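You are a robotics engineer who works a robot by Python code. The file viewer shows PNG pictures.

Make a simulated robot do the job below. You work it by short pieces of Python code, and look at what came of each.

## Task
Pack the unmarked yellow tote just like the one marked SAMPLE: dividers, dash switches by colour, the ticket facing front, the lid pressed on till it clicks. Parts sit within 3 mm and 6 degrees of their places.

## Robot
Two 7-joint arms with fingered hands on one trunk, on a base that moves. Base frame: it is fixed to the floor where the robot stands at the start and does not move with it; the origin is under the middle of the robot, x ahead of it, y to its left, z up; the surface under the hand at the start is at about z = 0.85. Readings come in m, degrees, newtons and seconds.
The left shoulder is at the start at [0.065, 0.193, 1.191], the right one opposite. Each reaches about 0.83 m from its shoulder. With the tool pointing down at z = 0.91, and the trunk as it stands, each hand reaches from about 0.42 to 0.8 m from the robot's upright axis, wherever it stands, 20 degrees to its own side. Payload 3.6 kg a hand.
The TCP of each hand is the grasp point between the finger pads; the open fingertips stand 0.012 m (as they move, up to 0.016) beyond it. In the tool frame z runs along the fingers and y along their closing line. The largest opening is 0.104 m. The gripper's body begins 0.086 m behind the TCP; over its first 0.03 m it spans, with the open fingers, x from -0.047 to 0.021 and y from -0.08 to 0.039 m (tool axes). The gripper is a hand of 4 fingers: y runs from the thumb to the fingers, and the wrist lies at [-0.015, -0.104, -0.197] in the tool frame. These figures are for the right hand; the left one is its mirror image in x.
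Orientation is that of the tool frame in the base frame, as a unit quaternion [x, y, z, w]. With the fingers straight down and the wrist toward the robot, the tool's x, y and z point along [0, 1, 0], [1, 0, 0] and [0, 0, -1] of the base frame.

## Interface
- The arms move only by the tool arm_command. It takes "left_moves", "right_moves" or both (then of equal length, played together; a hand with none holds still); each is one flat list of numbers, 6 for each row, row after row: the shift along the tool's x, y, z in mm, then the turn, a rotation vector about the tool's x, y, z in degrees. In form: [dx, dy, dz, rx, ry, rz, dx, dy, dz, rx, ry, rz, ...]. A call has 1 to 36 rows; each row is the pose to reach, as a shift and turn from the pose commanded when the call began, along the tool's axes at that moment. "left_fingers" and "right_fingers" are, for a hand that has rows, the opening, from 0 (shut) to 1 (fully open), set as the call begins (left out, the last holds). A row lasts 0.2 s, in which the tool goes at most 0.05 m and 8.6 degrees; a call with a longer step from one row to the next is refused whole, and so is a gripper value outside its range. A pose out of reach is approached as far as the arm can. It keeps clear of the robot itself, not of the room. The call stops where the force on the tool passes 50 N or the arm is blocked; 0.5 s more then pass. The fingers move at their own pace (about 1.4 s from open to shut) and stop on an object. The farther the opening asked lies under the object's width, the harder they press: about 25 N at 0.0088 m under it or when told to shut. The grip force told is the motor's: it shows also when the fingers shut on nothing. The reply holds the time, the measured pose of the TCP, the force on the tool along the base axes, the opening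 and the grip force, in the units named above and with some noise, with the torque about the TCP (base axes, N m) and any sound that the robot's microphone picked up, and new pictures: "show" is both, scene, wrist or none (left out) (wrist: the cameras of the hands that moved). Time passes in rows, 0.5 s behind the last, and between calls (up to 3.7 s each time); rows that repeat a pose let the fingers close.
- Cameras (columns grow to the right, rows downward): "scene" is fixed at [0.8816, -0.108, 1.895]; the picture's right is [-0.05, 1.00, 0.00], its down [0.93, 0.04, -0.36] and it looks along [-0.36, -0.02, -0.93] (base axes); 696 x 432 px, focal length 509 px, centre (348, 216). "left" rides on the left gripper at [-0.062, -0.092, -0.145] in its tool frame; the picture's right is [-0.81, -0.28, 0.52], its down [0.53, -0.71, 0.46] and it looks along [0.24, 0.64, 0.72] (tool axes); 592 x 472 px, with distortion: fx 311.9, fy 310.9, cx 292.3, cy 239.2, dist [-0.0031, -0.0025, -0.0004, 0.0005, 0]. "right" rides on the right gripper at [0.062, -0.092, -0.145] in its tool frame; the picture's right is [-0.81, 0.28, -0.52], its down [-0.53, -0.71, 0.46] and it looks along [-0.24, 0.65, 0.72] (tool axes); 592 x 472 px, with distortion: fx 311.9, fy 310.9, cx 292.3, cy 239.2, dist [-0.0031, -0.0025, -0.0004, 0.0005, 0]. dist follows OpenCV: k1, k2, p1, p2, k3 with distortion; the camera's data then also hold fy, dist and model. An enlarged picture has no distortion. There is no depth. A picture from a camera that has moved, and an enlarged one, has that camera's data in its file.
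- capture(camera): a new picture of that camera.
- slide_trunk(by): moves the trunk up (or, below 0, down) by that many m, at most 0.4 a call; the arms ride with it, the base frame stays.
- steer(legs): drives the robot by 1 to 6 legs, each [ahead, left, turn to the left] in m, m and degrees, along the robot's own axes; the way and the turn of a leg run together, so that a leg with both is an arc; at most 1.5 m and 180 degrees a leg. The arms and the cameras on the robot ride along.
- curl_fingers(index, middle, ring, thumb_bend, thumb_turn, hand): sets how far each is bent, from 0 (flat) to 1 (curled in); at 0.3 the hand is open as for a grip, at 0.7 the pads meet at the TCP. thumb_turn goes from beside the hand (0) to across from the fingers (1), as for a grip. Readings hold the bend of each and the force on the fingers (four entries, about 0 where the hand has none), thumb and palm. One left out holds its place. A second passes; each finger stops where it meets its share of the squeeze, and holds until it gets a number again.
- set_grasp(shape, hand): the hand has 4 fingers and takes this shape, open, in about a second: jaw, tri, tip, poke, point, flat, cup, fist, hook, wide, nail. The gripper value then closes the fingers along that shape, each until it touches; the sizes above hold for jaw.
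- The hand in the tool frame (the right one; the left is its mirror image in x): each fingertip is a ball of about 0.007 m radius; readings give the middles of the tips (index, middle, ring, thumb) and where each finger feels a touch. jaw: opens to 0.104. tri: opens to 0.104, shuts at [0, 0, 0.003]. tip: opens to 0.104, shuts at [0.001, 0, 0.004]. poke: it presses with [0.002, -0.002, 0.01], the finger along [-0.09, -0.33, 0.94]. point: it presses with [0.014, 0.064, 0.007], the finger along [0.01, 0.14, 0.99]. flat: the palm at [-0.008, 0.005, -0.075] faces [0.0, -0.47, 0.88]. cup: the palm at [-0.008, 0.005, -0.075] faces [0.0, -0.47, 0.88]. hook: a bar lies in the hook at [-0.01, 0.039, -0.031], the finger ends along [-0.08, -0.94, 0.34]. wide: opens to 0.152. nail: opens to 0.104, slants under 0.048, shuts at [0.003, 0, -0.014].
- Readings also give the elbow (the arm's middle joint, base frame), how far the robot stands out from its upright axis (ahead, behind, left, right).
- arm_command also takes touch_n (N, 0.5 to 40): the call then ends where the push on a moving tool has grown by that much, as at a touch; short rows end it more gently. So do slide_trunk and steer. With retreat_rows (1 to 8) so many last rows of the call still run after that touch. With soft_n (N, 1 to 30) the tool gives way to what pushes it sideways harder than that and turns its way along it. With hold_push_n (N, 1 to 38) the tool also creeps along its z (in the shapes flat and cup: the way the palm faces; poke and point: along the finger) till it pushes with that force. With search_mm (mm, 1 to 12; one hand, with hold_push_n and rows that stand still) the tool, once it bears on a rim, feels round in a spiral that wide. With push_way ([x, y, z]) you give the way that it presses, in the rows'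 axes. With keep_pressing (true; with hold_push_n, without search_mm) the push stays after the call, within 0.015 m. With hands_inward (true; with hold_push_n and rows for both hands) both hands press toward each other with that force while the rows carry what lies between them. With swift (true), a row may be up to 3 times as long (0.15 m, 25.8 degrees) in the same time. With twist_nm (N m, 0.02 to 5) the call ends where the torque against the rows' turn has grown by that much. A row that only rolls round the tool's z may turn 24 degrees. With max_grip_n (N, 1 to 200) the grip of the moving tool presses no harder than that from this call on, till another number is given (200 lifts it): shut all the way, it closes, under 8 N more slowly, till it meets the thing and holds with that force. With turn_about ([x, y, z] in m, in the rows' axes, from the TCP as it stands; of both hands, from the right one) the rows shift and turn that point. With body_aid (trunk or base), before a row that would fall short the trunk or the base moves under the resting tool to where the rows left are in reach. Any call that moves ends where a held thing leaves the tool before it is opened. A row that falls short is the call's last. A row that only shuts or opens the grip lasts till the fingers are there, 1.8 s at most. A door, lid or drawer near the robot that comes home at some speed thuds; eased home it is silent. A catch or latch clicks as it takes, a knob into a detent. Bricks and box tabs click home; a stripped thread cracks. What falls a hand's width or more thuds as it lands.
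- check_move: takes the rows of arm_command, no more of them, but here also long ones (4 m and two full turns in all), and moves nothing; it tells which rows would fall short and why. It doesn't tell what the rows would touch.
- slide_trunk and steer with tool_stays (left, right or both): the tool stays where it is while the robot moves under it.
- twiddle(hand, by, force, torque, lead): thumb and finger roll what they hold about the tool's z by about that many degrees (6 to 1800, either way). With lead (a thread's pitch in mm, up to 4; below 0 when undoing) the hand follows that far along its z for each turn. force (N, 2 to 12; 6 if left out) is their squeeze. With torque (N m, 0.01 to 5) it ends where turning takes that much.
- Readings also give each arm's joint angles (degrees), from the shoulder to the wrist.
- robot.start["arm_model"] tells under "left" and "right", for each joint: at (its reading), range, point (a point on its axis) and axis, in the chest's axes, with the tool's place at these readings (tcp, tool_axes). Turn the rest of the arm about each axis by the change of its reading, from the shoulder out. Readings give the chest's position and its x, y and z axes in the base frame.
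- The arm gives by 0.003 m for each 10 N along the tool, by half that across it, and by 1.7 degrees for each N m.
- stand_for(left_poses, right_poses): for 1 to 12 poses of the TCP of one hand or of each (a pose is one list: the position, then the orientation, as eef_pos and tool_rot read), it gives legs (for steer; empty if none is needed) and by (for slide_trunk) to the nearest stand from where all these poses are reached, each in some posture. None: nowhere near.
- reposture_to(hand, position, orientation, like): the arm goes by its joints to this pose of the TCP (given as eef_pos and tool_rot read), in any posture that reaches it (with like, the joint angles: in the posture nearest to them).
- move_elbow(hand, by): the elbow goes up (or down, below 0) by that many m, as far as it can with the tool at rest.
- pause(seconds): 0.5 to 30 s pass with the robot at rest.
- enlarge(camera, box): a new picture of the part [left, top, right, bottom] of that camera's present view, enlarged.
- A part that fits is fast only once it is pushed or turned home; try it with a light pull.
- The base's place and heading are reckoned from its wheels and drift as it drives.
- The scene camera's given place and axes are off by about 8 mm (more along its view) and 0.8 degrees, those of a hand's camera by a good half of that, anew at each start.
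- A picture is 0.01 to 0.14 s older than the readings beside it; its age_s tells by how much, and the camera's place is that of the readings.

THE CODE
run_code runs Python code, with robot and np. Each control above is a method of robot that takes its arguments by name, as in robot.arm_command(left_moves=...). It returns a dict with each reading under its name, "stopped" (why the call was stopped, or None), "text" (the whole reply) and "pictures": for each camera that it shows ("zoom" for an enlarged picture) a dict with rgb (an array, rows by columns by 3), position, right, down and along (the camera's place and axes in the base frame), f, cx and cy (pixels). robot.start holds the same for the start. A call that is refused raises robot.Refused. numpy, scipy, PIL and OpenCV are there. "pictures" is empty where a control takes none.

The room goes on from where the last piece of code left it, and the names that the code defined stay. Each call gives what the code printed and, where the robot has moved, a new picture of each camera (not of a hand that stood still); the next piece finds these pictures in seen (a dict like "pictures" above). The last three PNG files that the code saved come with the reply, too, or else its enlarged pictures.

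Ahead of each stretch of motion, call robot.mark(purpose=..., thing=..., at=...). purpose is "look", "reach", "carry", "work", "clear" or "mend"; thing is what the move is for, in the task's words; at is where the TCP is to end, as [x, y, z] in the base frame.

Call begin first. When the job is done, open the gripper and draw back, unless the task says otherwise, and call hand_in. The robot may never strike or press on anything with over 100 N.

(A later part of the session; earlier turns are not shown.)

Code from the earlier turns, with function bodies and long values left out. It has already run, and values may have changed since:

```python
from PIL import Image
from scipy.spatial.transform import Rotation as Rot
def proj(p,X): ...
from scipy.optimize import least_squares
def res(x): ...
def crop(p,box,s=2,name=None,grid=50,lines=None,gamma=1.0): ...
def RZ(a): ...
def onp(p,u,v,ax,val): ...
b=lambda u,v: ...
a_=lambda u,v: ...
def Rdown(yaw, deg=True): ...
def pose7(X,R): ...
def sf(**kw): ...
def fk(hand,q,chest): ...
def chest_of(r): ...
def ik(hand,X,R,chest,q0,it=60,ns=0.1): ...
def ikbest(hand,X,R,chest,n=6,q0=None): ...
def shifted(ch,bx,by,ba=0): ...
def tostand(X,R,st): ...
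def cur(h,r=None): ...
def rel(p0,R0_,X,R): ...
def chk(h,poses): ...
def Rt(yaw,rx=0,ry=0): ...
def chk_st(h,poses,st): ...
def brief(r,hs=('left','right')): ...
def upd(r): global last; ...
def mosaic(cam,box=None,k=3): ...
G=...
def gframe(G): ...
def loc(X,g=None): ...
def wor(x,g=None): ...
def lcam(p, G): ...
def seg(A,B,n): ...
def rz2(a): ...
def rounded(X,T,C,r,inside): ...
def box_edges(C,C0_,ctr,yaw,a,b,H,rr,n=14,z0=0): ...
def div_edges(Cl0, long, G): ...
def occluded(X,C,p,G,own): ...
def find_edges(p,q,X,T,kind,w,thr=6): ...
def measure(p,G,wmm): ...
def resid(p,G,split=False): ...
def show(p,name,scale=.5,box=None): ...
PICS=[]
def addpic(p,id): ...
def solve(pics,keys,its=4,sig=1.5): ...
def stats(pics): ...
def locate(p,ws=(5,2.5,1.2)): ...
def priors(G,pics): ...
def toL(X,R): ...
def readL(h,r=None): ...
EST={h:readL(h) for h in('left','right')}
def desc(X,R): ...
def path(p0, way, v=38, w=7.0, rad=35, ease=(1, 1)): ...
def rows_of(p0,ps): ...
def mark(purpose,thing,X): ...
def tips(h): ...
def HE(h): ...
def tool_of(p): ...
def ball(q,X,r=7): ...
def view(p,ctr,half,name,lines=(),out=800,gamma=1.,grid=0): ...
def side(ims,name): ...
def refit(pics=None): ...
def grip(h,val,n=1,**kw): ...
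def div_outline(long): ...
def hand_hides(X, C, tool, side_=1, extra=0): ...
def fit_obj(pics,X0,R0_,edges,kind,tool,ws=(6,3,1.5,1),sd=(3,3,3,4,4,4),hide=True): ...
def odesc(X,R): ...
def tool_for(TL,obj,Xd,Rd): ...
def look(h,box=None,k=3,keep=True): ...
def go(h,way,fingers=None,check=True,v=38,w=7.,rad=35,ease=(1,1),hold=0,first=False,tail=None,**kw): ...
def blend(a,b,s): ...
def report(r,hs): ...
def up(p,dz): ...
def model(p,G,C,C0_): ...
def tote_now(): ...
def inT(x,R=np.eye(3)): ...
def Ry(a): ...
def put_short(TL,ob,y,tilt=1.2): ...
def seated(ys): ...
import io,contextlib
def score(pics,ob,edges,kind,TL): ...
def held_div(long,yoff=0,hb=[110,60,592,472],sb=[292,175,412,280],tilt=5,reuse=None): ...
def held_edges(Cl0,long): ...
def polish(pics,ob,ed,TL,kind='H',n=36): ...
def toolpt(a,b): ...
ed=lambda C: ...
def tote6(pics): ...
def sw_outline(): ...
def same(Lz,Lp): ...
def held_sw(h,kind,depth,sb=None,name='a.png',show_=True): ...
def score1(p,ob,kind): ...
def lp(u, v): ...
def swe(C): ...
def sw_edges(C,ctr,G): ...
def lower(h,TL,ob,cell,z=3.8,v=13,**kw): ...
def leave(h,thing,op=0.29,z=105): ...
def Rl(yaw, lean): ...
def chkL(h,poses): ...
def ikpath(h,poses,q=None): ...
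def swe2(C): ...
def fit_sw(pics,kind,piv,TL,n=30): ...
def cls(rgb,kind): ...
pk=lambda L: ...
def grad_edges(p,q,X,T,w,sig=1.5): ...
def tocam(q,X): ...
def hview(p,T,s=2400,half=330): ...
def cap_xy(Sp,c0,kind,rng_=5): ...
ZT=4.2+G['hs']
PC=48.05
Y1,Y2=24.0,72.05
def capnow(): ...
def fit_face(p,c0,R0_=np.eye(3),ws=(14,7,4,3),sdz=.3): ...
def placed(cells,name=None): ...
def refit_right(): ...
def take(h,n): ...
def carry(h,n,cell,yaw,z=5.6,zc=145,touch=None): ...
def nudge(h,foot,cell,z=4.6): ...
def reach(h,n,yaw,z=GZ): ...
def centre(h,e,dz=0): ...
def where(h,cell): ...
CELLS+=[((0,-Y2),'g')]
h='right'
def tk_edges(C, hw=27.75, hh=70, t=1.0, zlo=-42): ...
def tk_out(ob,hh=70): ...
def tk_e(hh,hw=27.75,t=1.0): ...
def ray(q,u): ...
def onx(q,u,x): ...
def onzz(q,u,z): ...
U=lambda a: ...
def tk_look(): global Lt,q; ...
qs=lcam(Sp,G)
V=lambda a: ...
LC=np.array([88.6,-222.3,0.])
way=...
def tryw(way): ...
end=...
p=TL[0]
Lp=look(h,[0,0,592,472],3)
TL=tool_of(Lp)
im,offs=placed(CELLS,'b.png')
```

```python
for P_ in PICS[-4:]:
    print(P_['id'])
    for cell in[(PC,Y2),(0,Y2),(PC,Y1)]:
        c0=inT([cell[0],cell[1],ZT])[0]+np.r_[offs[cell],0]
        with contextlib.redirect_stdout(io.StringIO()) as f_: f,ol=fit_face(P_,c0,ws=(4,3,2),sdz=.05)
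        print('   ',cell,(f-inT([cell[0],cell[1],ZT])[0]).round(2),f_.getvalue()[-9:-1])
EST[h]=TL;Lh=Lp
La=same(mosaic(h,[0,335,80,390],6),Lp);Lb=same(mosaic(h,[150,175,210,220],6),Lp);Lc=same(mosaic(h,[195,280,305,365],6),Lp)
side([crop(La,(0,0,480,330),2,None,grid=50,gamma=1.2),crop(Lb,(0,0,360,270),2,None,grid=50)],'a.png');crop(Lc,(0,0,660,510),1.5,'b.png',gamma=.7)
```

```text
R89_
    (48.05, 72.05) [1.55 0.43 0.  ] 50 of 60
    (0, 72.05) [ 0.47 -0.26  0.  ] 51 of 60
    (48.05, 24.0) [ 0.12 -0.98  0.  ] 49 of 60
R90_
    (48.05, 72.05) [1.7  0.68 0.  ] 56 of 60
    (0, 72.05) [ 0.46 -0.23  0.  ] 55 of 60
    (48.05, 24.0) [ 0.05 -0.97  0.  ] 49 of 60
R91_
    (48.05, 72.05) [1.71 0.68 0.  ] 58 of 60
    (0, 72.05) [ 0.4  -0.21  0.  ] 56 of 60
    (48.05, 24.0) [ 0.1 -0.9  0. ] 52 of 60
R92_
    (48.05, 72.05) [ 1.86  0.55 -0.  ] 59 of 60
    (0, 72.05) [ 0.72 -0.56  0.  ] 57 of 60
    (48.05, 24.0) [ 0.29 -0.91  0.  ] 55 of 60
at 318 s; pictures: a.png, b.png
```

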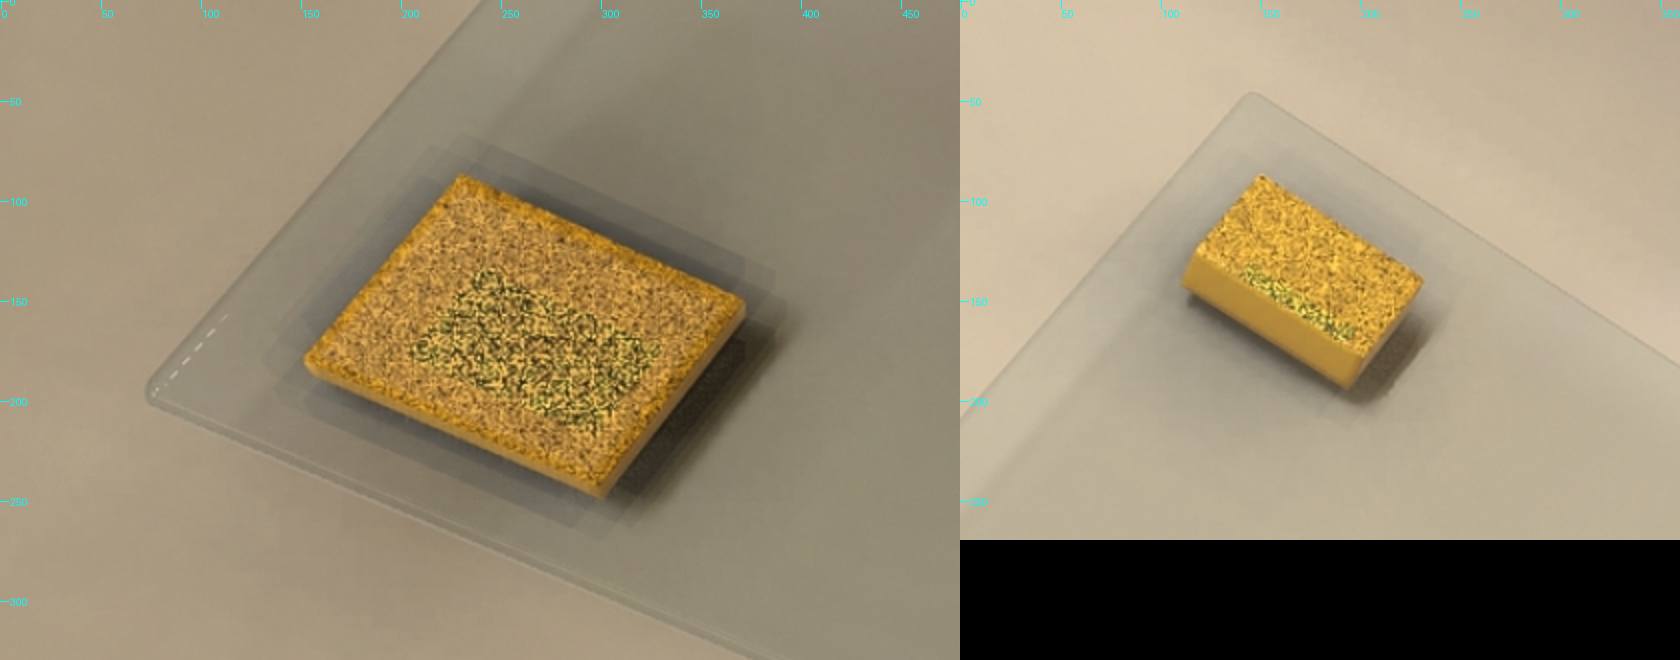

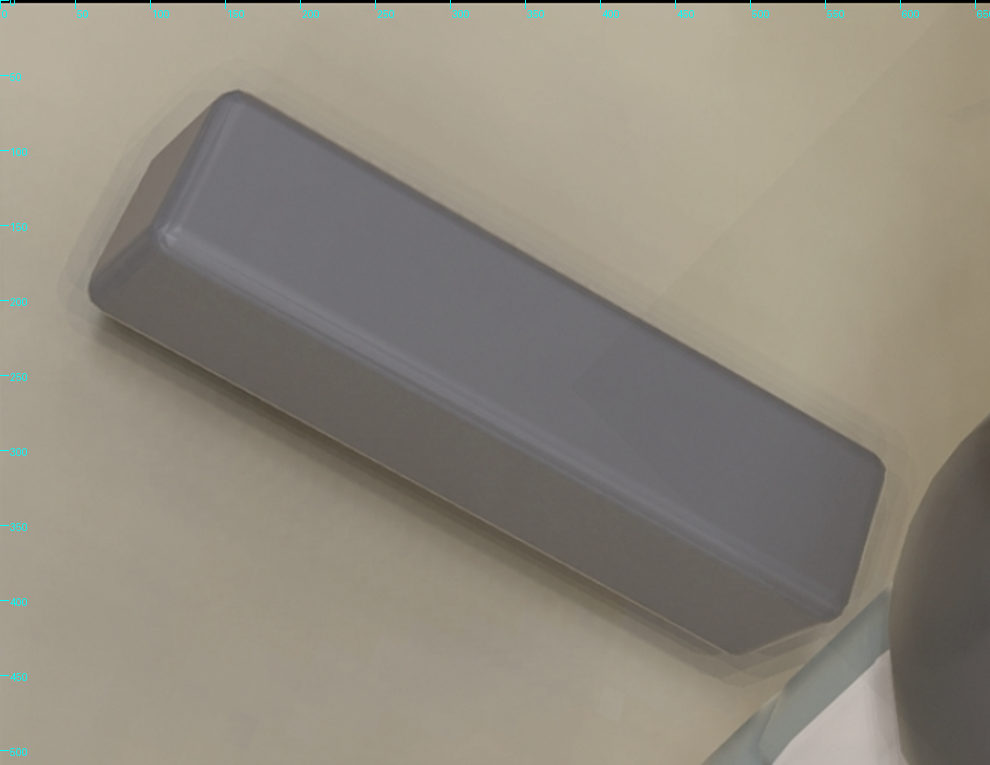

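```python
qa,qb,qc=[lcam(p_,G) for p_ in(La,Lb,Lc)]
W2=lambda a,s=2,o=0:(np.array([a[0]-o,a[1]])+.5)/s-.5
def model(x):
    cx,cy,yw,px,py,pl,pw,zt,zb,ax,by,hl,hw,hz,h0=x;Rz=rz2(yw);c=np.array([cx,cy,0]);O=[]
    P=lambda a:c+Rz@np.array(a)
    def pad(sx,sy,ex,ey,z): return P([sx*(px-pl/2)+ex*pl/2,sy*(py-pw/2)+ey*pw/2,z])
    for a,e in zip([(461,175),(745,303),(600,489),(304,360)],[(-1,1),(1,1),(1,-1),(-1,-1)]): O.append((qa,W2(a),pad(-1,-1,*e,zt),2))
    for a,e in zip([(1260,174),(1424,280),(1366,357),(1197,246)],[(-1,1),(1,1),(1,-1),(-1,-1)]): O.append((qb,W2(a,2,960),pad(-1,1,*e,zt),1.5))
    for a,e in zip([(1183,287),(1348,390)],[(-1,-1),(1,-1)]): O.append((qb,W2(a,2,960),pad(-1,1,*e,zb),2))
    O+=[(qa,W2((141,402)),P([-ax,-by,zt]),3),(qb,W2((1252,87),2,960),P([-ax,by,zt+2]),3)]
    for a,s in zip([(269,130),(861,194),(92,921)],[(-1,-1),(-1,1),(1,-1)]): O.append((qs,V(a),P([s[0]*ax,s[1]*by,zt+1.5]),1))
    es=[(-1,-1),(-1,1),(1,1),(1,-1)]
    for pts,s in[([(816,206),(850,209),(842,256),(808,252)],(-1,1)),([(124,859),(159,862),(147,911),(113,908)],(1,-1)),([(690,925),(724,929),(715,979),(681,976)],(1,1))]:
        for a,e in zip(pts,es): O.append((qs,V(a),pad(*s,*e,zt),1))
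    for a,e in zip([(470,404),(524,409),(482,653),(422,648)],es): O.append((qs,V(a),P([e[0]*hl,e[1]*hw,hz]),1.5))
    for a,e in [((234,82),(-1,1,hz)),((890,462),(1,1,hz)),((845,612),(1,-1,hz)),((166,234),(-1,-1,hz)),((84,302),(-1,-1,h0)),((735,660),(1,-1,h0))]: O.append((qc,V(a),P([e[0]*hl,e[1]*hw,e[2]]),4))
    return O
f=lambda x:np.concatenate([(proj(q_,X_)-u)/s for q_,u,X_,s in model(x)])
s=least_squares(f,[88.6,-222.3,0,93.6,70.4,12,8,7,3,97.5,73.3,30,7,24,9],loss='soft_l1')
print(dict(zip('cx cy yw px py pl pw zt zb ax by hl hw hz h0'.split(),s.x.round(2))));print(s.fun.round(1));LID=s.x.copy()
print(np.sqrt(np.diag(np.linalg.inv(s.jac.T@s.jac))).round(2))
```

```text
{'cx': np.float64(88.69), 'cy': np.float64(-221.97), 'yw': np.float64(-0.2), 'px': np.float64(94.02), 'py': np.float64(70.07), 'pl': np.float64(11.94), 'pw': np.float64(7.93), 'zt': np.float64(5.83), 'zb': np.float64(1.68), 'ax': np.float64(97.6), 'by': np.float64(73.49), 'hl': np.float64(29.33), 'hw': np.float64(6.4), 'hz': np.float64(25.47), 'h0': np.float64(8.82)}
[ 0.5  0.4 -0.  -0.2  0.1 -0.4  0.5  0.2  0.5 -0.2  0.5 -0.5 -0.4 -0.2 -0.2  1.2 -0.5 -0.4 -0.1  0.1  0.3  0.5 -0.8  0.8  0.5 -0.4  2.4  0.4  0.2  0.3  0.5
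 -0.4 -0.6 -0.  -0.6 -0.6  0.4 -0.3 -0.2 -0.9 -1.  -0.3 -0.6  1.3 -0.5  0.6 -0.  -0.6  0.1 -0.6  0.1  0.7 -0.1  0.   0.8 -0.5  0.7 -0.1 -1.9 -0.6  0.3 -1.2
  0.6  0.3  0.2 -0.2 -0.1  0.7 -1.1  0.1 -0.2 -0.   0.1 -0.3]
[0.07 0.07 0.04 0.1  0.09 0.11 0.11 0.21 0.37 0.17 0.18 0.19 0.2  0.45 0.78]
at 318 s; pictures: none, as the robot has not moved
```

```python
tgt=np.array([88.7,-221.8,22.])
mark('reach','lid',tgt)
r=go(h,[(tgt,Rt(89.8))],fingers=.33,v=14,hold=1);tips(h)
Lp=look(h,[0,0,592,472],3);TL=tool_of(Lp);print(desc(*TL),desc(*EST[h]))
ok=np.linalg.norm(TL[0]-tgt)<2
if ok:
    EST[h]=TL
    r=grip(h,0,n=3,max_grip_n=14)
    Lp=look(h,[0,0,592,472],3);TL=tool_of(Lp);print(desc(*TL),desc(*EST[h]))
Image.fromarray(Lp['rgb']).resize((1184,944)).save('a.png')
```

```text
t 319.4 stopped: None
  right [  89.  -221.9   21.4] yaw 89.82 z [ 0.12 -0.11] F [0.1, 0.0, 0.2] T [-0.01, 0.01, -0.02] gap 0.0348 grip 0.0 [0.0, 0.0, 0.0, 0.0, 0.0, 0.0] q [114, 58, -108, 80, 132, -59, -82] elb [ 0.34 -0.52  1.17]
right tri [[8.8, 23.4, 3.7], [-8.8, 24.1, 2.8], [-24.7, -7.3, -56.4], [-0.6, -21.9, 1.5]] [0.58, 0.58, 0.96, 0.57, 1.0]
Traceback (most recent call last):
  File "code131", line 4, in <module>
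    Lp=look(h,[0,0,592,472],3);TL=tool_of(Lp);print(desc(*TL),desc(*EST[h]))
  File "code24", line 10, in look
    p=mosaic(h,box,k);NP[0]+=1;addpic(p,h[0].upper()+str(NP[0])+'_');locate(p);stats([p]);return p
                                                                     ~~~~~~^^^
  File "code17", line 212, in locate
    for w in ws: measure(p,G,w);solve([p],[p['id']+str(i) for i in range(6)],3,sig=max(1.5,2*w))
                 ~~~~~~~^^^^^^^
  File "code17", line 156, in measure
    for n,(X,T) in model(p,G,C,C).items():
                   ~~~~~^^^^^^^^^
TypeError: model() takes 1 positional argument but 4 were given
at 319 s; pictures: scene, right, 1616_zoom.png, 1617_zoom.png, 1618_zoom.png
```

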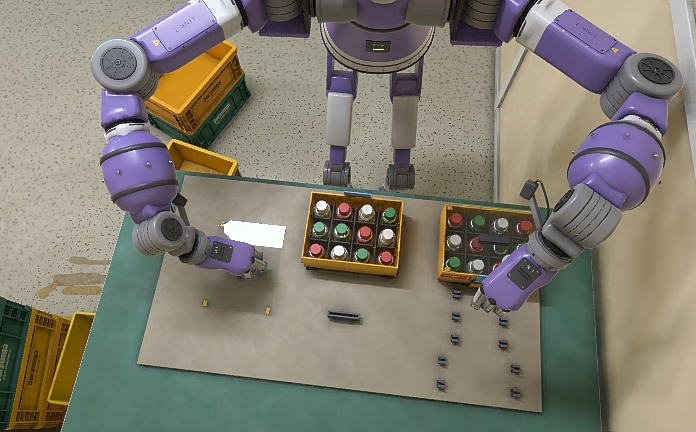

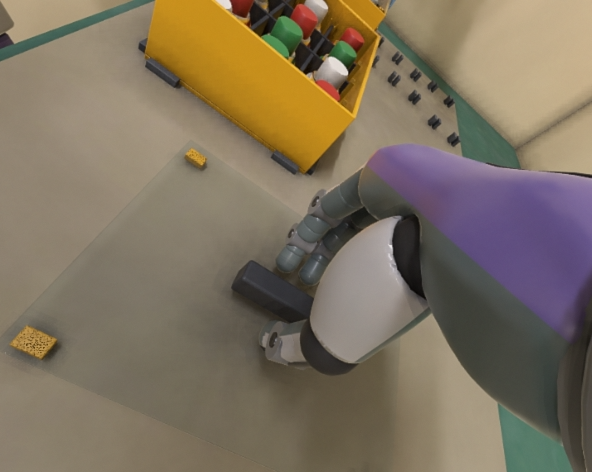

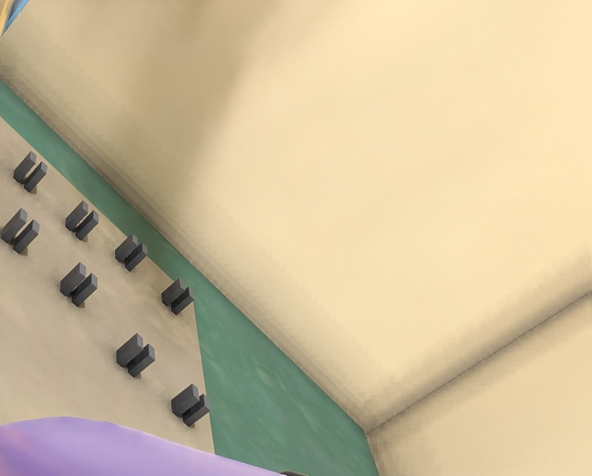

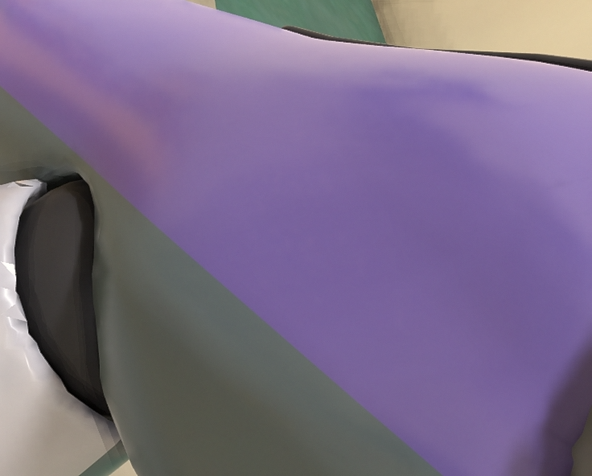

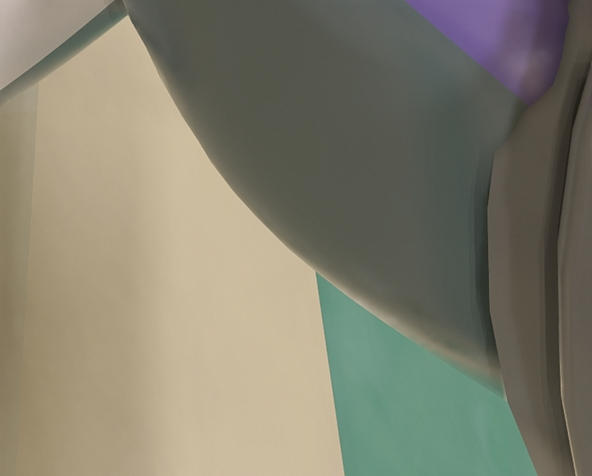

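```python
import linecache,ast
lid_model=model
found=[]
for k_ in list(linecache.cache):
    if re.match(r'code\d+',k_) if 're' in globals() else k_.startswith('code'):
        src=''.join(linecache.getlines(k_))
        try: tr=ast.parse(src)
        except Exception as e: continue
        for nd in tr.body:
            if isinstance(nd,ast.FunctionDef) and nd.name in('model','ray','onx','onzz','tryw','tk_e'): found.append((int(k_[4:]),nd.name,ast.get_source_segment(src,nd)))
            if isinstance(nd,ast.Assign) and any(isinstance(t_,ast.Name) and t_.id=='model' for t_ in nd.targets): found.append((int(k_[4:]),'assign',ast.get_source_segment(src,nd)))
for a_,n_,s_ in sorted(found): print(a_,n_,s_[:200].replace('\n',' | '))
```

```text
4 ray def ray(p,u,v): |     d=p['along']+p['right']*(u-p['cx'])/p['f']+p['down']*(v-p['cy'])/p.get('fy',p['f']) |     return np.array(p['position']),d/np.linalg.norm(d)
17 model def model(p,G,C,C0_): |     out={} |     out['T']=box_edges(C,C0_,np.zeros(3),0,G['a'],G['b'],G['H'],G['rr']) |     out['S']=box_edges(C,C0_,np.array([G['sx'],G['sy'],0]),G['sa'],G['a'],G['b'],G['H'],G['rr'
29 model def model(p,G,C,C0_): |     out=_model(p,G,C,C0_) |     if p.get('late',True): |         t=p.get('tote') or (G['tx'],G['ty'],G['ta']) |         out['T']=box_edges(C,C0_,np.array([t[0],t[1],0]),t[2],G['a'],G['
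120 tk_e def tk_e(hh,hw=27.75,t=1.0): |     def ed(C): |         sx=1 if C[0]>0 else -1 |         X=[];T=[] |         for A,B,n in [([-sx*t,-hw+3,0],[-sx*t,hw-3,0],16),([sx*t,-hw+3,-hh],[sx*t,hw-3,-hh],16)]: |          
121 onx def onx(q,u,x): d=ray(q,u);return q['position']+d*(x-q['position'][0])/d[0]
121 onzz def onzz(q,u,z): d=ray(q,u);return q['position']+d*(z-q['position'][2])/d[2]
121 ray def ray(q,u): d=q['right']*(u[0]-q['cx'])/q['f']+q['down']*(u[1]-q['cy'])/q['f']+q['along'];return d
127 tryw def tryw(way): return robot.check_move(right_moves=rows_of(EST[h],way))['text'].split('\n')[0][:260]
130 model def model(x): |     cx,cy,yw,px,py,pl,pw,zt,zb,ax,by,hl,hw,hz,h0=x;Rz=rz2(yw);c=np.array([cx,cy,0]);O=[] |     P=lambda a:c+Rz@np.array(a) |     def pad(sx,sy,ex,ey,z): return P([sx*(px-pl/2)+ex*pl/2,sy*(py
at 319 s; pictures: none, as the robot has not moved
```

```python
D_={(a_,n_):s_ for a_,n_,s_ in found}
exec(D_[29,'model'],globals());exec(D_[4,'ray'],globals())
def ray2(q,u): return q['right']*(u[0]-q['cx'])/q['f']+q['down']*(u[1]-q['cy'])/q['f']+q['along']
def onx(q,u,x): d=ray2(q,u);return q['position']+d*(x-q['position'][0])/d[0]
def onzz(q,u,z): d=ray2(q,u);return q['position']+d*(z-q['position'][2])/d[2]
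Lp=look(h,[0,0,592,472],3);TL=tool_of(Lp);print(desc(*TL),desc(*EST[h]))
Image.fromarray(Lp['rgb']).resize((592,472)).save('a.png')
if np.linalg.norm(TL[0]-tgt)<2:
    EST[h]=blend(TL,EST[h],.5)
    r=grip(h,0,n=3,max_grip_n=14)
    Lp=look(h,[0,0,592,472],3);TL=tool_of(Lp);print(desc(*TL),desc(*EST[h]))
    Image.fromarray(Lp['rgb']).resize((1184,944)).save('a.png')
```

```text
R94_ 40 med 0.50 in 0.88 [ 0.17 -0.29  0.87  0.    0.07  0.01]
[  88.8 -222.3   21.6] yaw 89.85 z [ 0.16 -0.18] [  88.9 -221.9   21.7] yaw 89.81 z [ 0.06 -0.06]
t 321.6 stopped: None
  right [  88.8 -222.1   21.2] yaw 89.82 z [ 0.12 -0.11] F [-0.1, -0.6, -0.1] T [0.01, -0.01, 0.01] gap 0.0112 grip 13.9 [6.1, 6.0, 0.0, 0.0, 12.0, 0.0] q [114, 58, -108, 80, 132, -59, -82] elb [ 0.34 -0.52  1.17]
   left_mean force [-0.12, 0.17, -0.09]
   right_mean force [0.13, 0.26, 0.28]
   right_touch [[0.0086, 0.0061, 0.0033], [-0.0091, 0.006, 0.0025], None, [-0.0003, -0.0084, 0.0018]]
right tri [[8.4, 11.4, 4.5], [-9.3, 11.3, 3.5], [-24.9, -7.4, -60.6], [0.1, -12.6, 2.7]] [0.68, 0.68, 0.99, 0.65, 1.0]
R95_ 49 med 0.40 in 0.92 [ 0.15 -0.29  0.85 -0.    0.06  0.01]
[  88.6 -222.3   21.4] yaw 89.88 z [ 0.15 -0.16] [  88.9 -222.1   21.7] yaw 89.83 z [ 0.11 -0.12]
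at 322 s; pictures: scene, right, a.png
```

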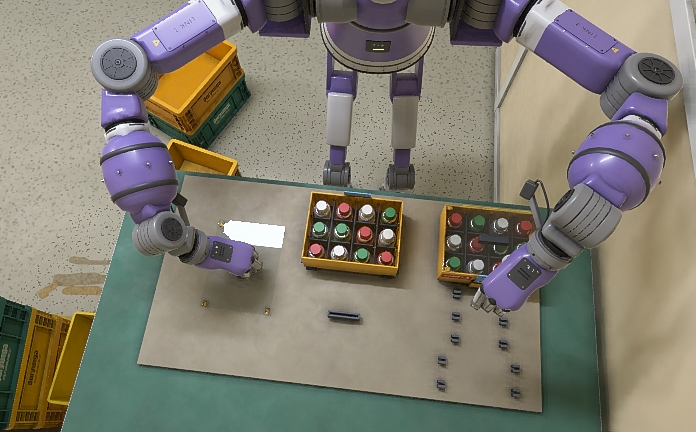

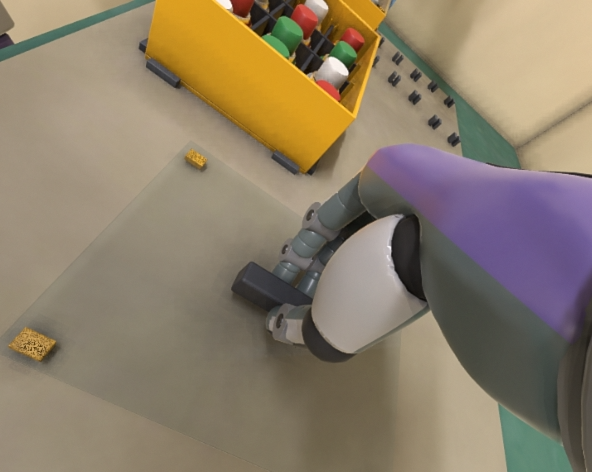

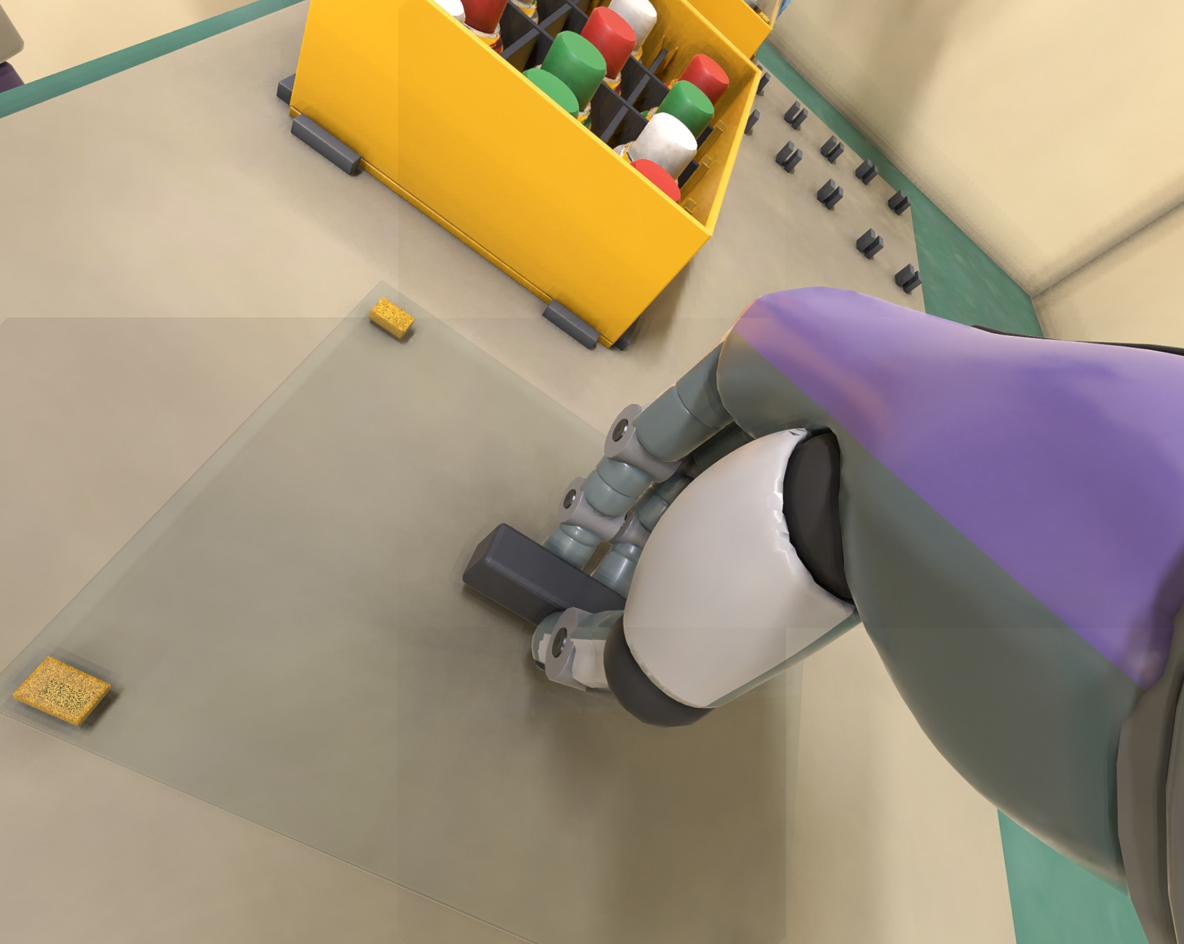

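```python
EST[h]=blend(TL,EST[h],.5);p=EST[h][0]
mark('carry','lid',[0.7,0.7,82])
r=go(h,[(p+[0,0,100],EST[h][1]),(np.array([50,-110,134.]),Rt(45)),(np.array([8,0.7,130.]),Rt(0)),(np.array([6,0.7,104.]),Rt(0))],v=28,w=7,rad=30);tips(h)
Lp=look(h,[0,0,592,472],3);TL=tool_of(Lp);print(desc(*TL),desc(*EST[h]))
Image.fromarray(Lp['rgb']).resize((1184,944)).save('a.png')
Sl=mosaic('scene',[285,180,425,295],6);Image.fromarray(Sl['rgb']).save('b.png')
```

```text
t 326.1 stopped: None
  right [  5.7   0.3 104.6] yaw -0.20 z [-0.25  0.07] F [-0.9, -0.3, -1.2] T [-0.02, -0.01, 0.02] gap 0.0104 grip 13.6 [5.7, 6.0, 0.0, 0.0, 11.7, 0.1] q [135, 27, -114, 129, 57, -78, 112] elb [ 0.43 -0.39  1.27]
   right_touch [[0.0078, 0.0068, 0.0039], [-0.0078, 0.0054, 0.0038], None, [-0.0002, -0.0076, 0.0031]]
right tri [[7.7, 10.3, 3.8], [-8.4, 10.6, 4.9], [-25.1, -3.4, -65.5], [0.1, -12.6, 2.7]] [0.68, 0.67, 1.0, 0.65, 1.0]
R96_ 53 med 0.18 in 1.00 [ 0.16  0.52  0.21  0.02  0.02 -0.01]
[  7.3   0.8 105.2] yaw -0.12 z [-0.2   0.12] [  5.8   0.5 104.3] yaw -0.10 z [-0.12  0.04]
at 326 s; pictures: scene, right, a.png, b.png
```

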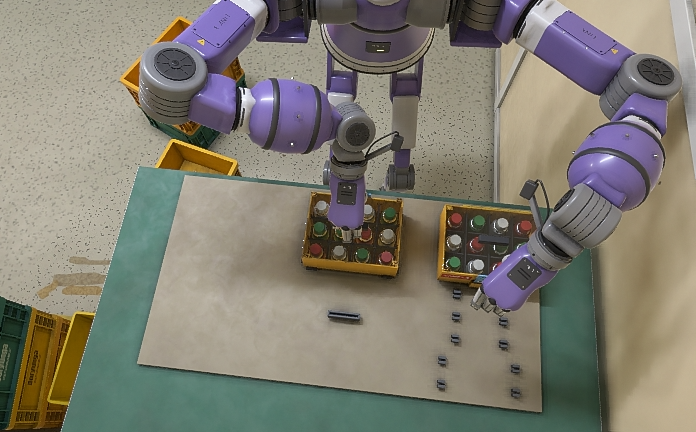

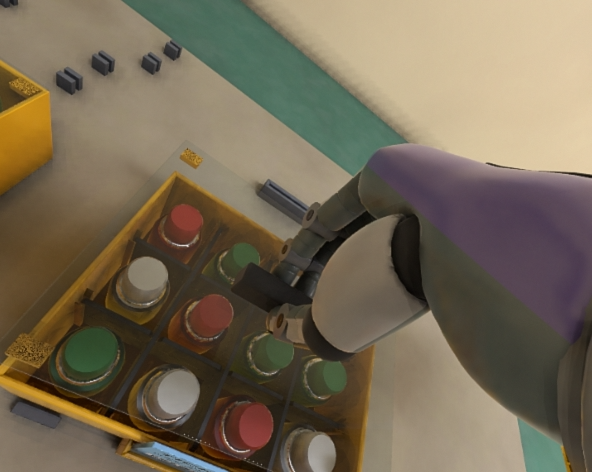

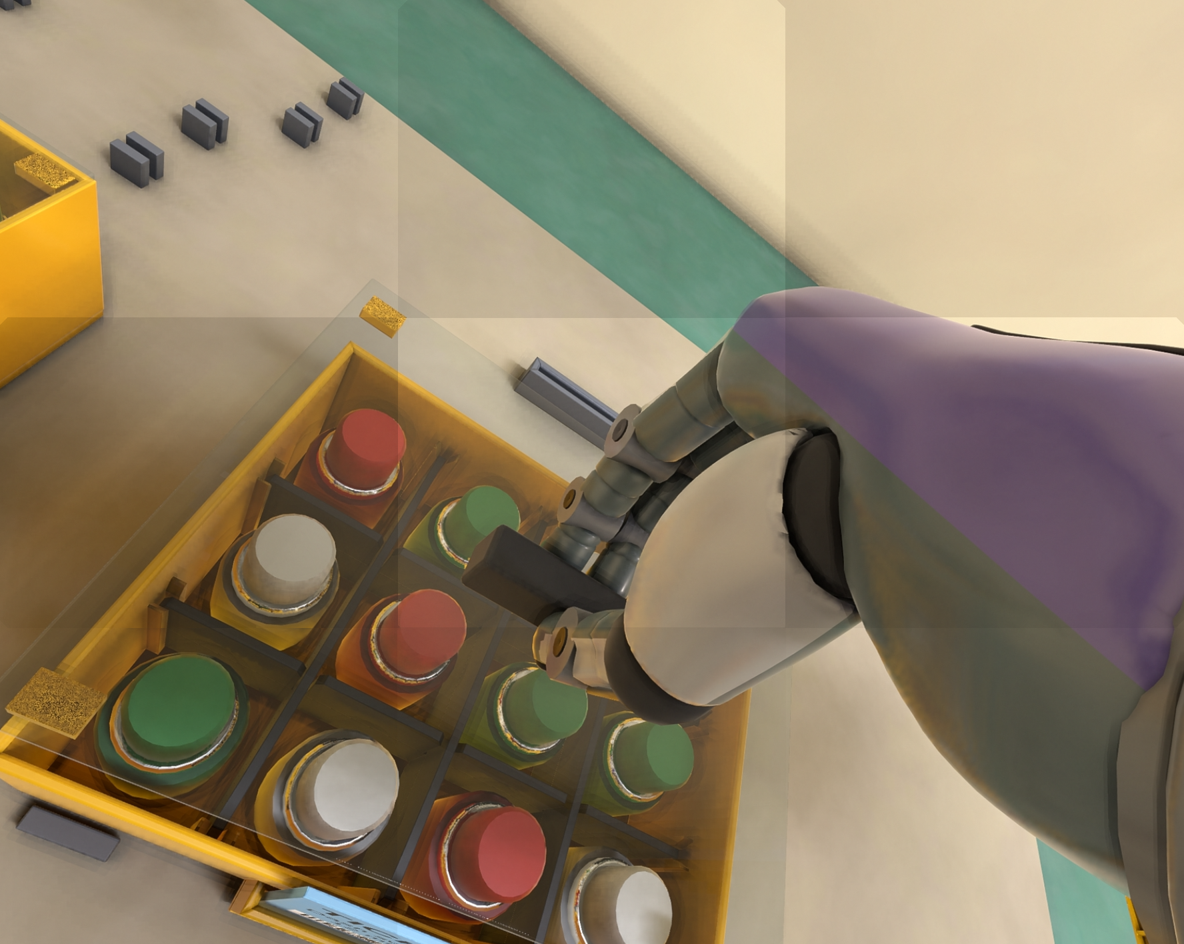

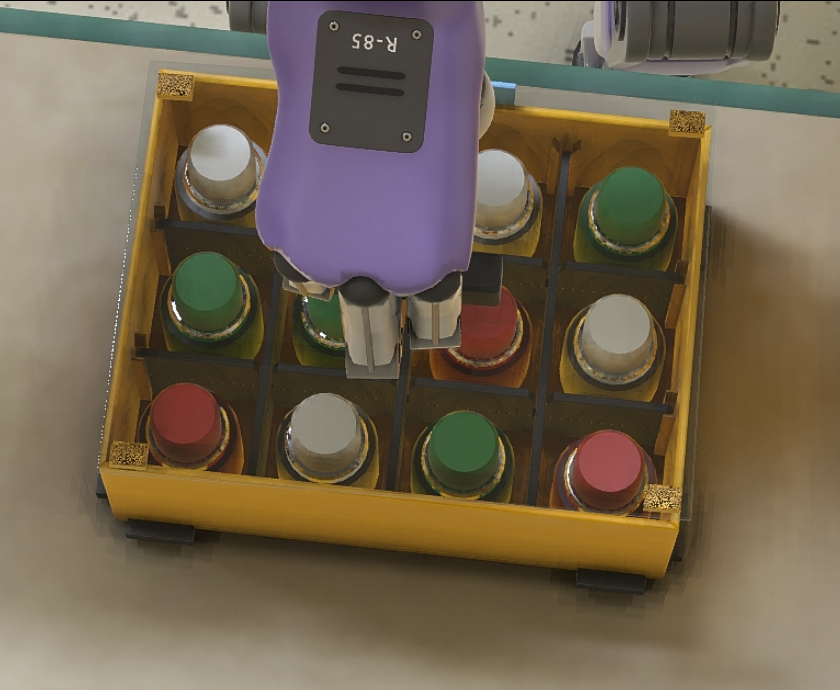

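```python
def padpts(sx,sy,z=0): return np.array([[sx*(70.07-3.97)+ex*3.97,sy*(94.02-5.97)+ey*5.97,z] for ex,ey in[(1,1),(1,-1),(-1,-1),(-1,1),(1,1)]])
def lid_out(o): return [padpts(a_,b_)@o[1].T+o[0] for a_ in(1,-1) for b_ in(1,-1)]+[np.array([[73.5,97.5,1.5],[73.5,-97.5,1.5],[-73.5,-97.5,1.5],[-73.5,97.5,1.5],[73.5,97.5,1.5]])@o[1].T+o[0],np.array([[6.4,29.3,19.6],[6.4,-29.3,19.6],[-6.4,-29.3,19.6],[-6.4,29.3,19.6],[6.4,29.3,19.6]])@o[1].T+o[0]]
def lid_pics():
    global La,Lb,Lc,Sl
    La=same(mosaic(h,[0,315,80,385],6),Lp);Lb=same(mosaic(h,[160,130,220,185],6),Lp);Lc=same(mosaic(h,[220,250,300,320],6),Lp)
    Sl=mosaic('scene',[298,182,412,280],6)
lid_pics()
o0=(TL[0]+TL[1]@[0,-.7,15.6],rz2(-.1))
side([crop(La,(0,0,400,400),2,None,grid=50),crop(Lb,(0,0,360,330),2,None,grid=50)],'a.png')
qs=lcam(Sl,G);BX={}
ims=[]
for a_,b_ in[(-1,-1),(-1,1),(1,-1),(1,1)]:
    u=proj(qs,padpts(a_,b_)[:4].mean(0)@o0[1].T+o0[0]).astype(int);BX[a_,b_]=u-35
    ims.append(crop(Sl,(u[0]-35,u[1]-35,u[0]+35,u[1]+35),5,None,grid=0))
side(ims,'b.png');crop(Lc,(0,0,480,420),1.5,'c.png',grid=50,gamma=.6)
```

```text
at 326 s; pictures: a.png, b.png, c.png
```

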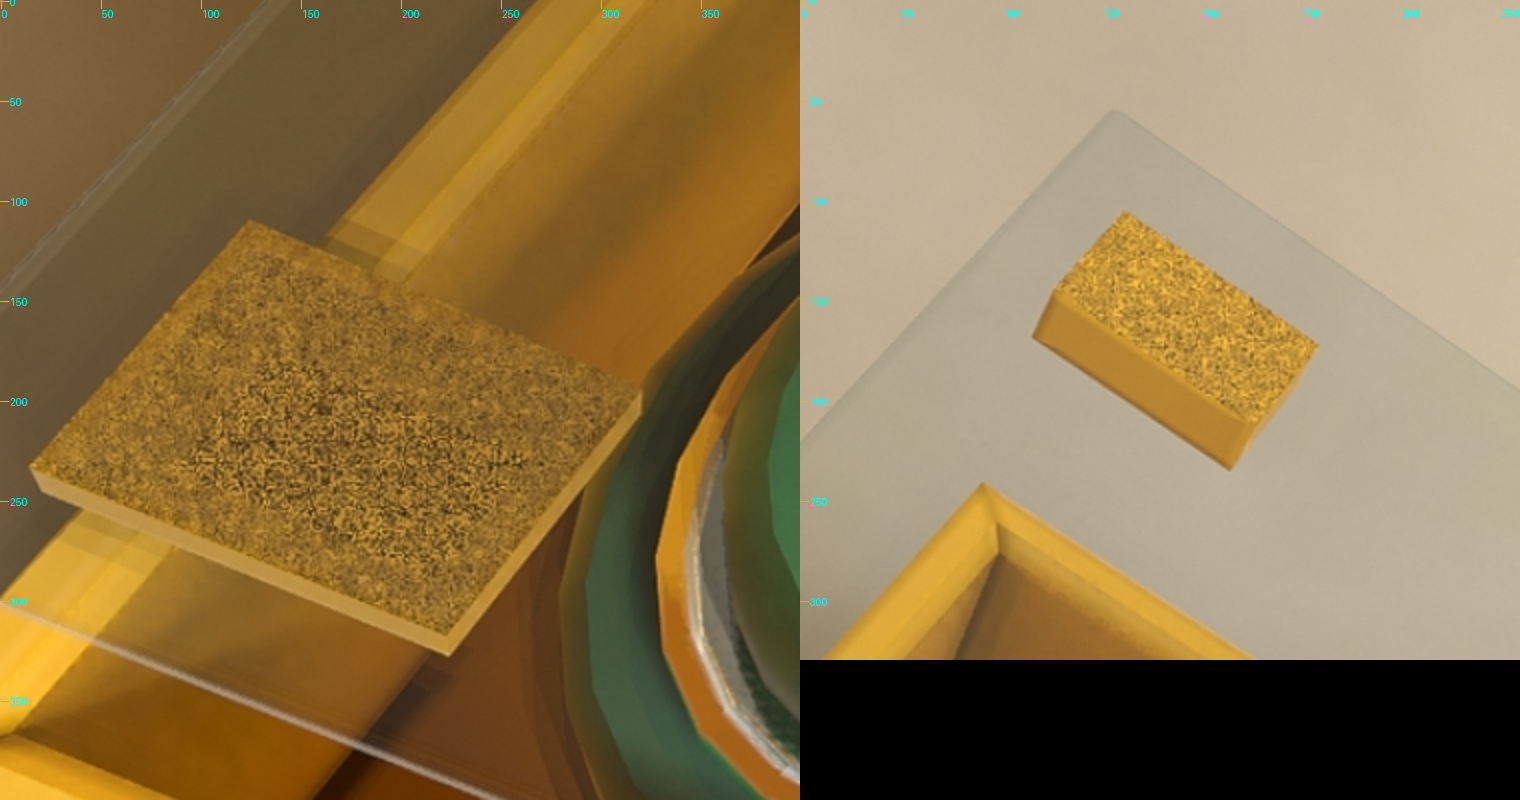

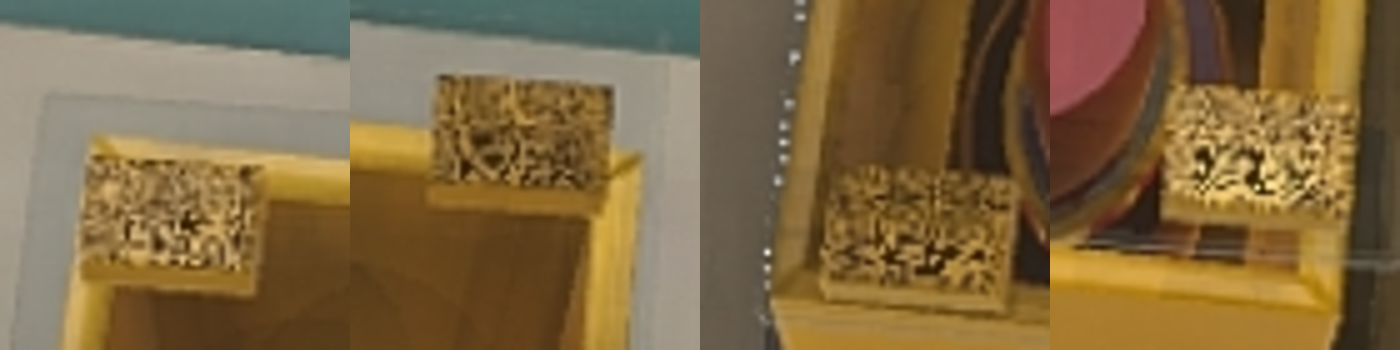

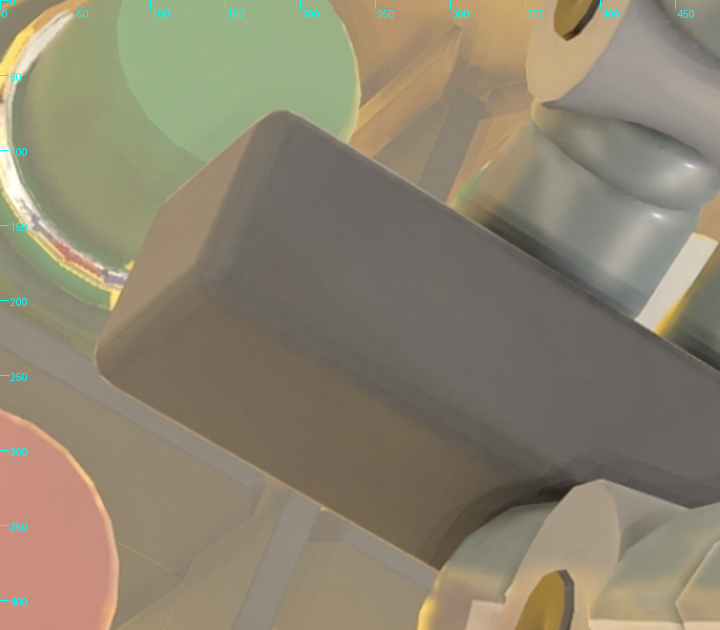

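```python
qa,qb,qc=[lcam(p_,G) for p_ in(La,Lb,Lc)]
OB=[]
for a_,X_ in zip([(249,219),(641,388),(446,637),(29,465)],padpts(-1,1)): OB.append((qa,W2(a_),X_,1.5))
for a_,X_ in zip([(448,657),(42,491)],padpts(-1,1,-4)[2:]): OB.append((qa,W2(a_),X_,3))
for a_,X_ in zip([(1125,210),(1319,346),(1250,424),(1054,291)],padpts(1,1)): OB.append((qb,W2(a_,2,800),X_,1.2))
for a_,X_ in zip([(1231,471),(1032,337)],padpts(1,1,-4)[2:]): OB.append((qb,W2(a_,2,800),X_,3))
for k_,(key,pts) in enumerate([((-1,-1),[(256,272),(78,261),(88,155),(266,166)]),((-1,1),[(607,192),(430,181),(436,74),(614,86)]),((1,-1),[(1007,291),(820,279),(830,163),(1017,175)]),((1,1),[(1349,214),(1161,202),(1168,84),(1357,97)])]):
    for a_,X_ in zip(pts,padpts(*key)): OB.append((qs,W2(a_,5,350*k_)+BX[key],X_,.7))
OB+=[(qc,V((281,103)),np.array([6.4,29.3,19.6]),5),(qc,V((92,366)),np.array([-6.4,29.3,3]),5)]
def lidf(x):
    Ro=Rot.from_rotvec(x[3:6],degrees=True).as_matrix()
    return np.r_[np.concatenate([(proj(q_,x[:3]+Ro@X_)-u-(x[6:8] if q_ is qs else 0))/s_ for q_,u,X_,s_ in OB]),x[6:8]/1.]
s=least_squares(lidf,np.r_[o0[0],0,0,0,0,0],loss='soft_l1');print(s.x.round(2),np.sqrt(np.diag(np.linalg.inv(s.jac.T@s.jac))).round(2));print(s.fun.round(1))
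ob=(s.x[:3],Rot.from_rotvec(s.x[3:6],degrees=True).as_matrix());REL=((ob[0]-TL[0])@TL[1],TL[1].T@ob[1]);print('rel',REL[0].round(2))
print('tote corner: outer',onzz(qb,W2((983,482),2,800),66.1).round(1),'inner',onzz(qb,W2((998,523),2,800),66.4).round(1),onzz(qb,W2((1000,553),2,800),64.4).round(1),[G[k_] for k_ in('tx','ty','ta')])
ims=[view(Lp,np.array([0,40,80.]),(600,560),None,lid_out(ob),800),view(Sl,np.array([0,0,70.]),(320,280),None,lid_out(ob),700)];side(ims,'a.png')
```

```text
[ 6.29  1.37 88.79  1.96  1.1   1.08 -0.23 -0.19] [0.06 0.06 0.26 0.13 0.11 0.03 0.27 0.39]
[ 0.1  0.6 -0.7  0.2 -0.5 -1.2  0.5  0.  -0.1 -0.5  0.3 -0.1 -0.1  0.4 -0.2 -0.4  1.7  0.9  0.1 -0.5 -0.3  0.1 -0.   0.1 -1.8  0.2 -0.1 -0.2  1.  -0.2 -0.9
  0.2 -0.1  0.3  0.2 -0.2  0.5 -0.4 -0.2 -0.2 -2.7  0.6 -0.5 -0.1  0.9 -0.1 -1.4  0.6  0.2  0.3  1.3 -0.5  1.6 -0.4 -0.   0.1  0.   0.1 -1.2  1.4 -0.2 -0.2]
rel [ 0.56 -0.99 16.43]
tote corner: outer [73.9 98.1 66.1] inner [71.7 95.9 66.4] [71.5 95.1 64.4] [np.float64(0.665279768545613), np.float64(0.7079138789926347), np.float64(0.08492573732826914)]
at 326 s; pictures: a.png
```

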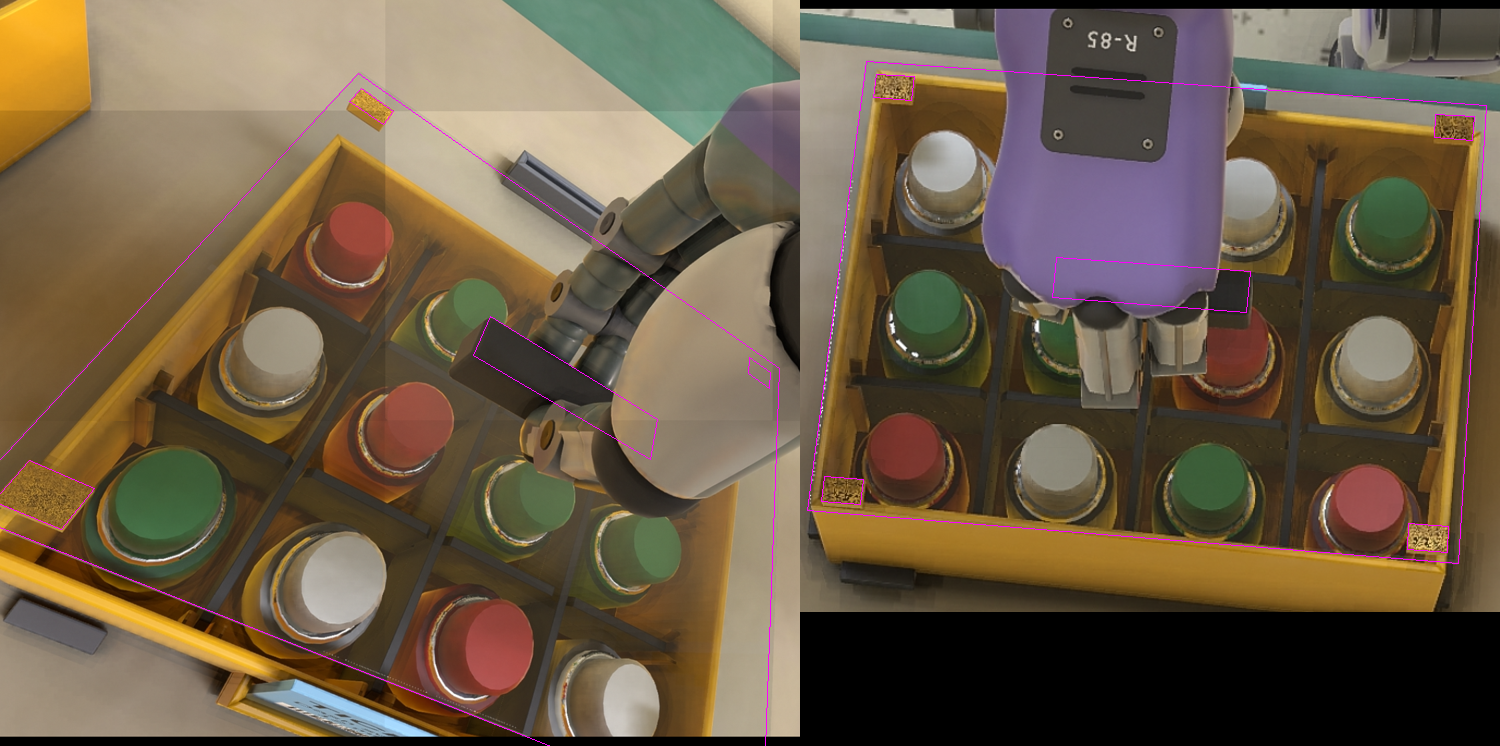

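```python
Lk=same(mosaic(h,[105,425,255,472],6),Lp)
tko=fit_obj([Lk,Sl],np.array([-76.3,0,80.]),np.eye(3),tk_edges,'k',TL,ws=(3,2,1),hide=False,sd=(2,1.5,.5,.5,1.5,1));print(tko[0].round(1),Rot.from_matrix(tko[1]).as_rotvec(degrees=True).round(1))
imk=view(Lk,np.array([-76,10,70.]),(400,150),None,tk_out(tko,69),900)
if tko[0][0]<-74.5:
    EST[h]=TL
    T1=tool_for(TL,ob,*inT([1.6,0,80.]));T2=tool_for(TL,ob,*inT([0,0,74.5]))
    mark('carry','lid',T2[0]-[0,0,8])
    r=go(h,[T1,T2],v=5,w=1.5,rad=3,touch_n=3)
    Lp=look(h,[0,0,592,472],3);TL=tool_of(Lp);print(desc(*TL),desc(*EST[h]),'want',desc(*T2))
    lid_pics()
    o0=(TL[0]+TL[1]@REL[0],TL[1]@REL[1]);print('pred',o0[0].round(2),Rot.from_matrix(o0[1]).as_rotvec(degrees=True).round(2))
    qs=lcam(Sl,G);ims=[]
    for a_,b_ in[(-1,-1),(-1,1),(1,-1),(1,1)]:
        u=proj(qs,padpts(a_,b_)[:4].mean(0)@o0[1].T+o0[0]).astype(int);BX[a_,b_]=u-35
        ims.append(crop(qs,(u[0]-35,u[1]-35,u[0]+35,u[1]+35),5,None,grid=0,lines=lid_out(o0)[:4]))
    side(ims,'b.png')
    side([crop(lcam(La,G),(0,0,400,400),2,None,grid=50,lines=lid_out(o0)[:4]),crop(lcam(Lb,G),(0,0,360,330),2,None,grid=50,lines=lid_out(o0)[:4])],'a.png')
imk.save('c.png')
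```

```text
fit [(14, 0.09, 14), (3, 0.29, 3)] sd [0.17 0.25 0.74 0.73 0.32 0.54]
[-76.2   1.   79.9] [-0.1  2.3 -1.5]
t 327.6 stopped: None
  right [ 0.8  1.  91.1] yaw -1.00 z [ 1.   -1.44] F [-0.5, -0.3, -2.6] T [0.02, -0.02, 0.0] gap 0.0105 grip 13.8 [6.1, 6.6, 0.0, 0.0, 12.7, 0.0] q [134, 25, -116, 130, 54, -82, 116] elb [ 0.44 -0.38  1.26]
   right_touch [[0.0092, 0.0053, 0.0036], [-0.0085, 0.0062, 0.0031], None, [0.0014, -0.0081, 0.0017]]
R97_ 51 med 0.24 in 1.00 [0.22 0.43 0.   0.   0.04 0.03]
[ 1.   0.6 91.2] yaw -1.14 z [ 0.99 -1.5 ] [ 1.1  0.8 91. ] yaw -1.05 z [ 0.95 -1.64] want [ 1.4  0.7 91. ] yaw -1.11 z [ 0.89 -1.84]
pred [ 0.35  0.75 74.7 ] [ 0.34 -0.1   0.05]
at 328 s; pictures: scene, right, b.png, a.png, c.png
```

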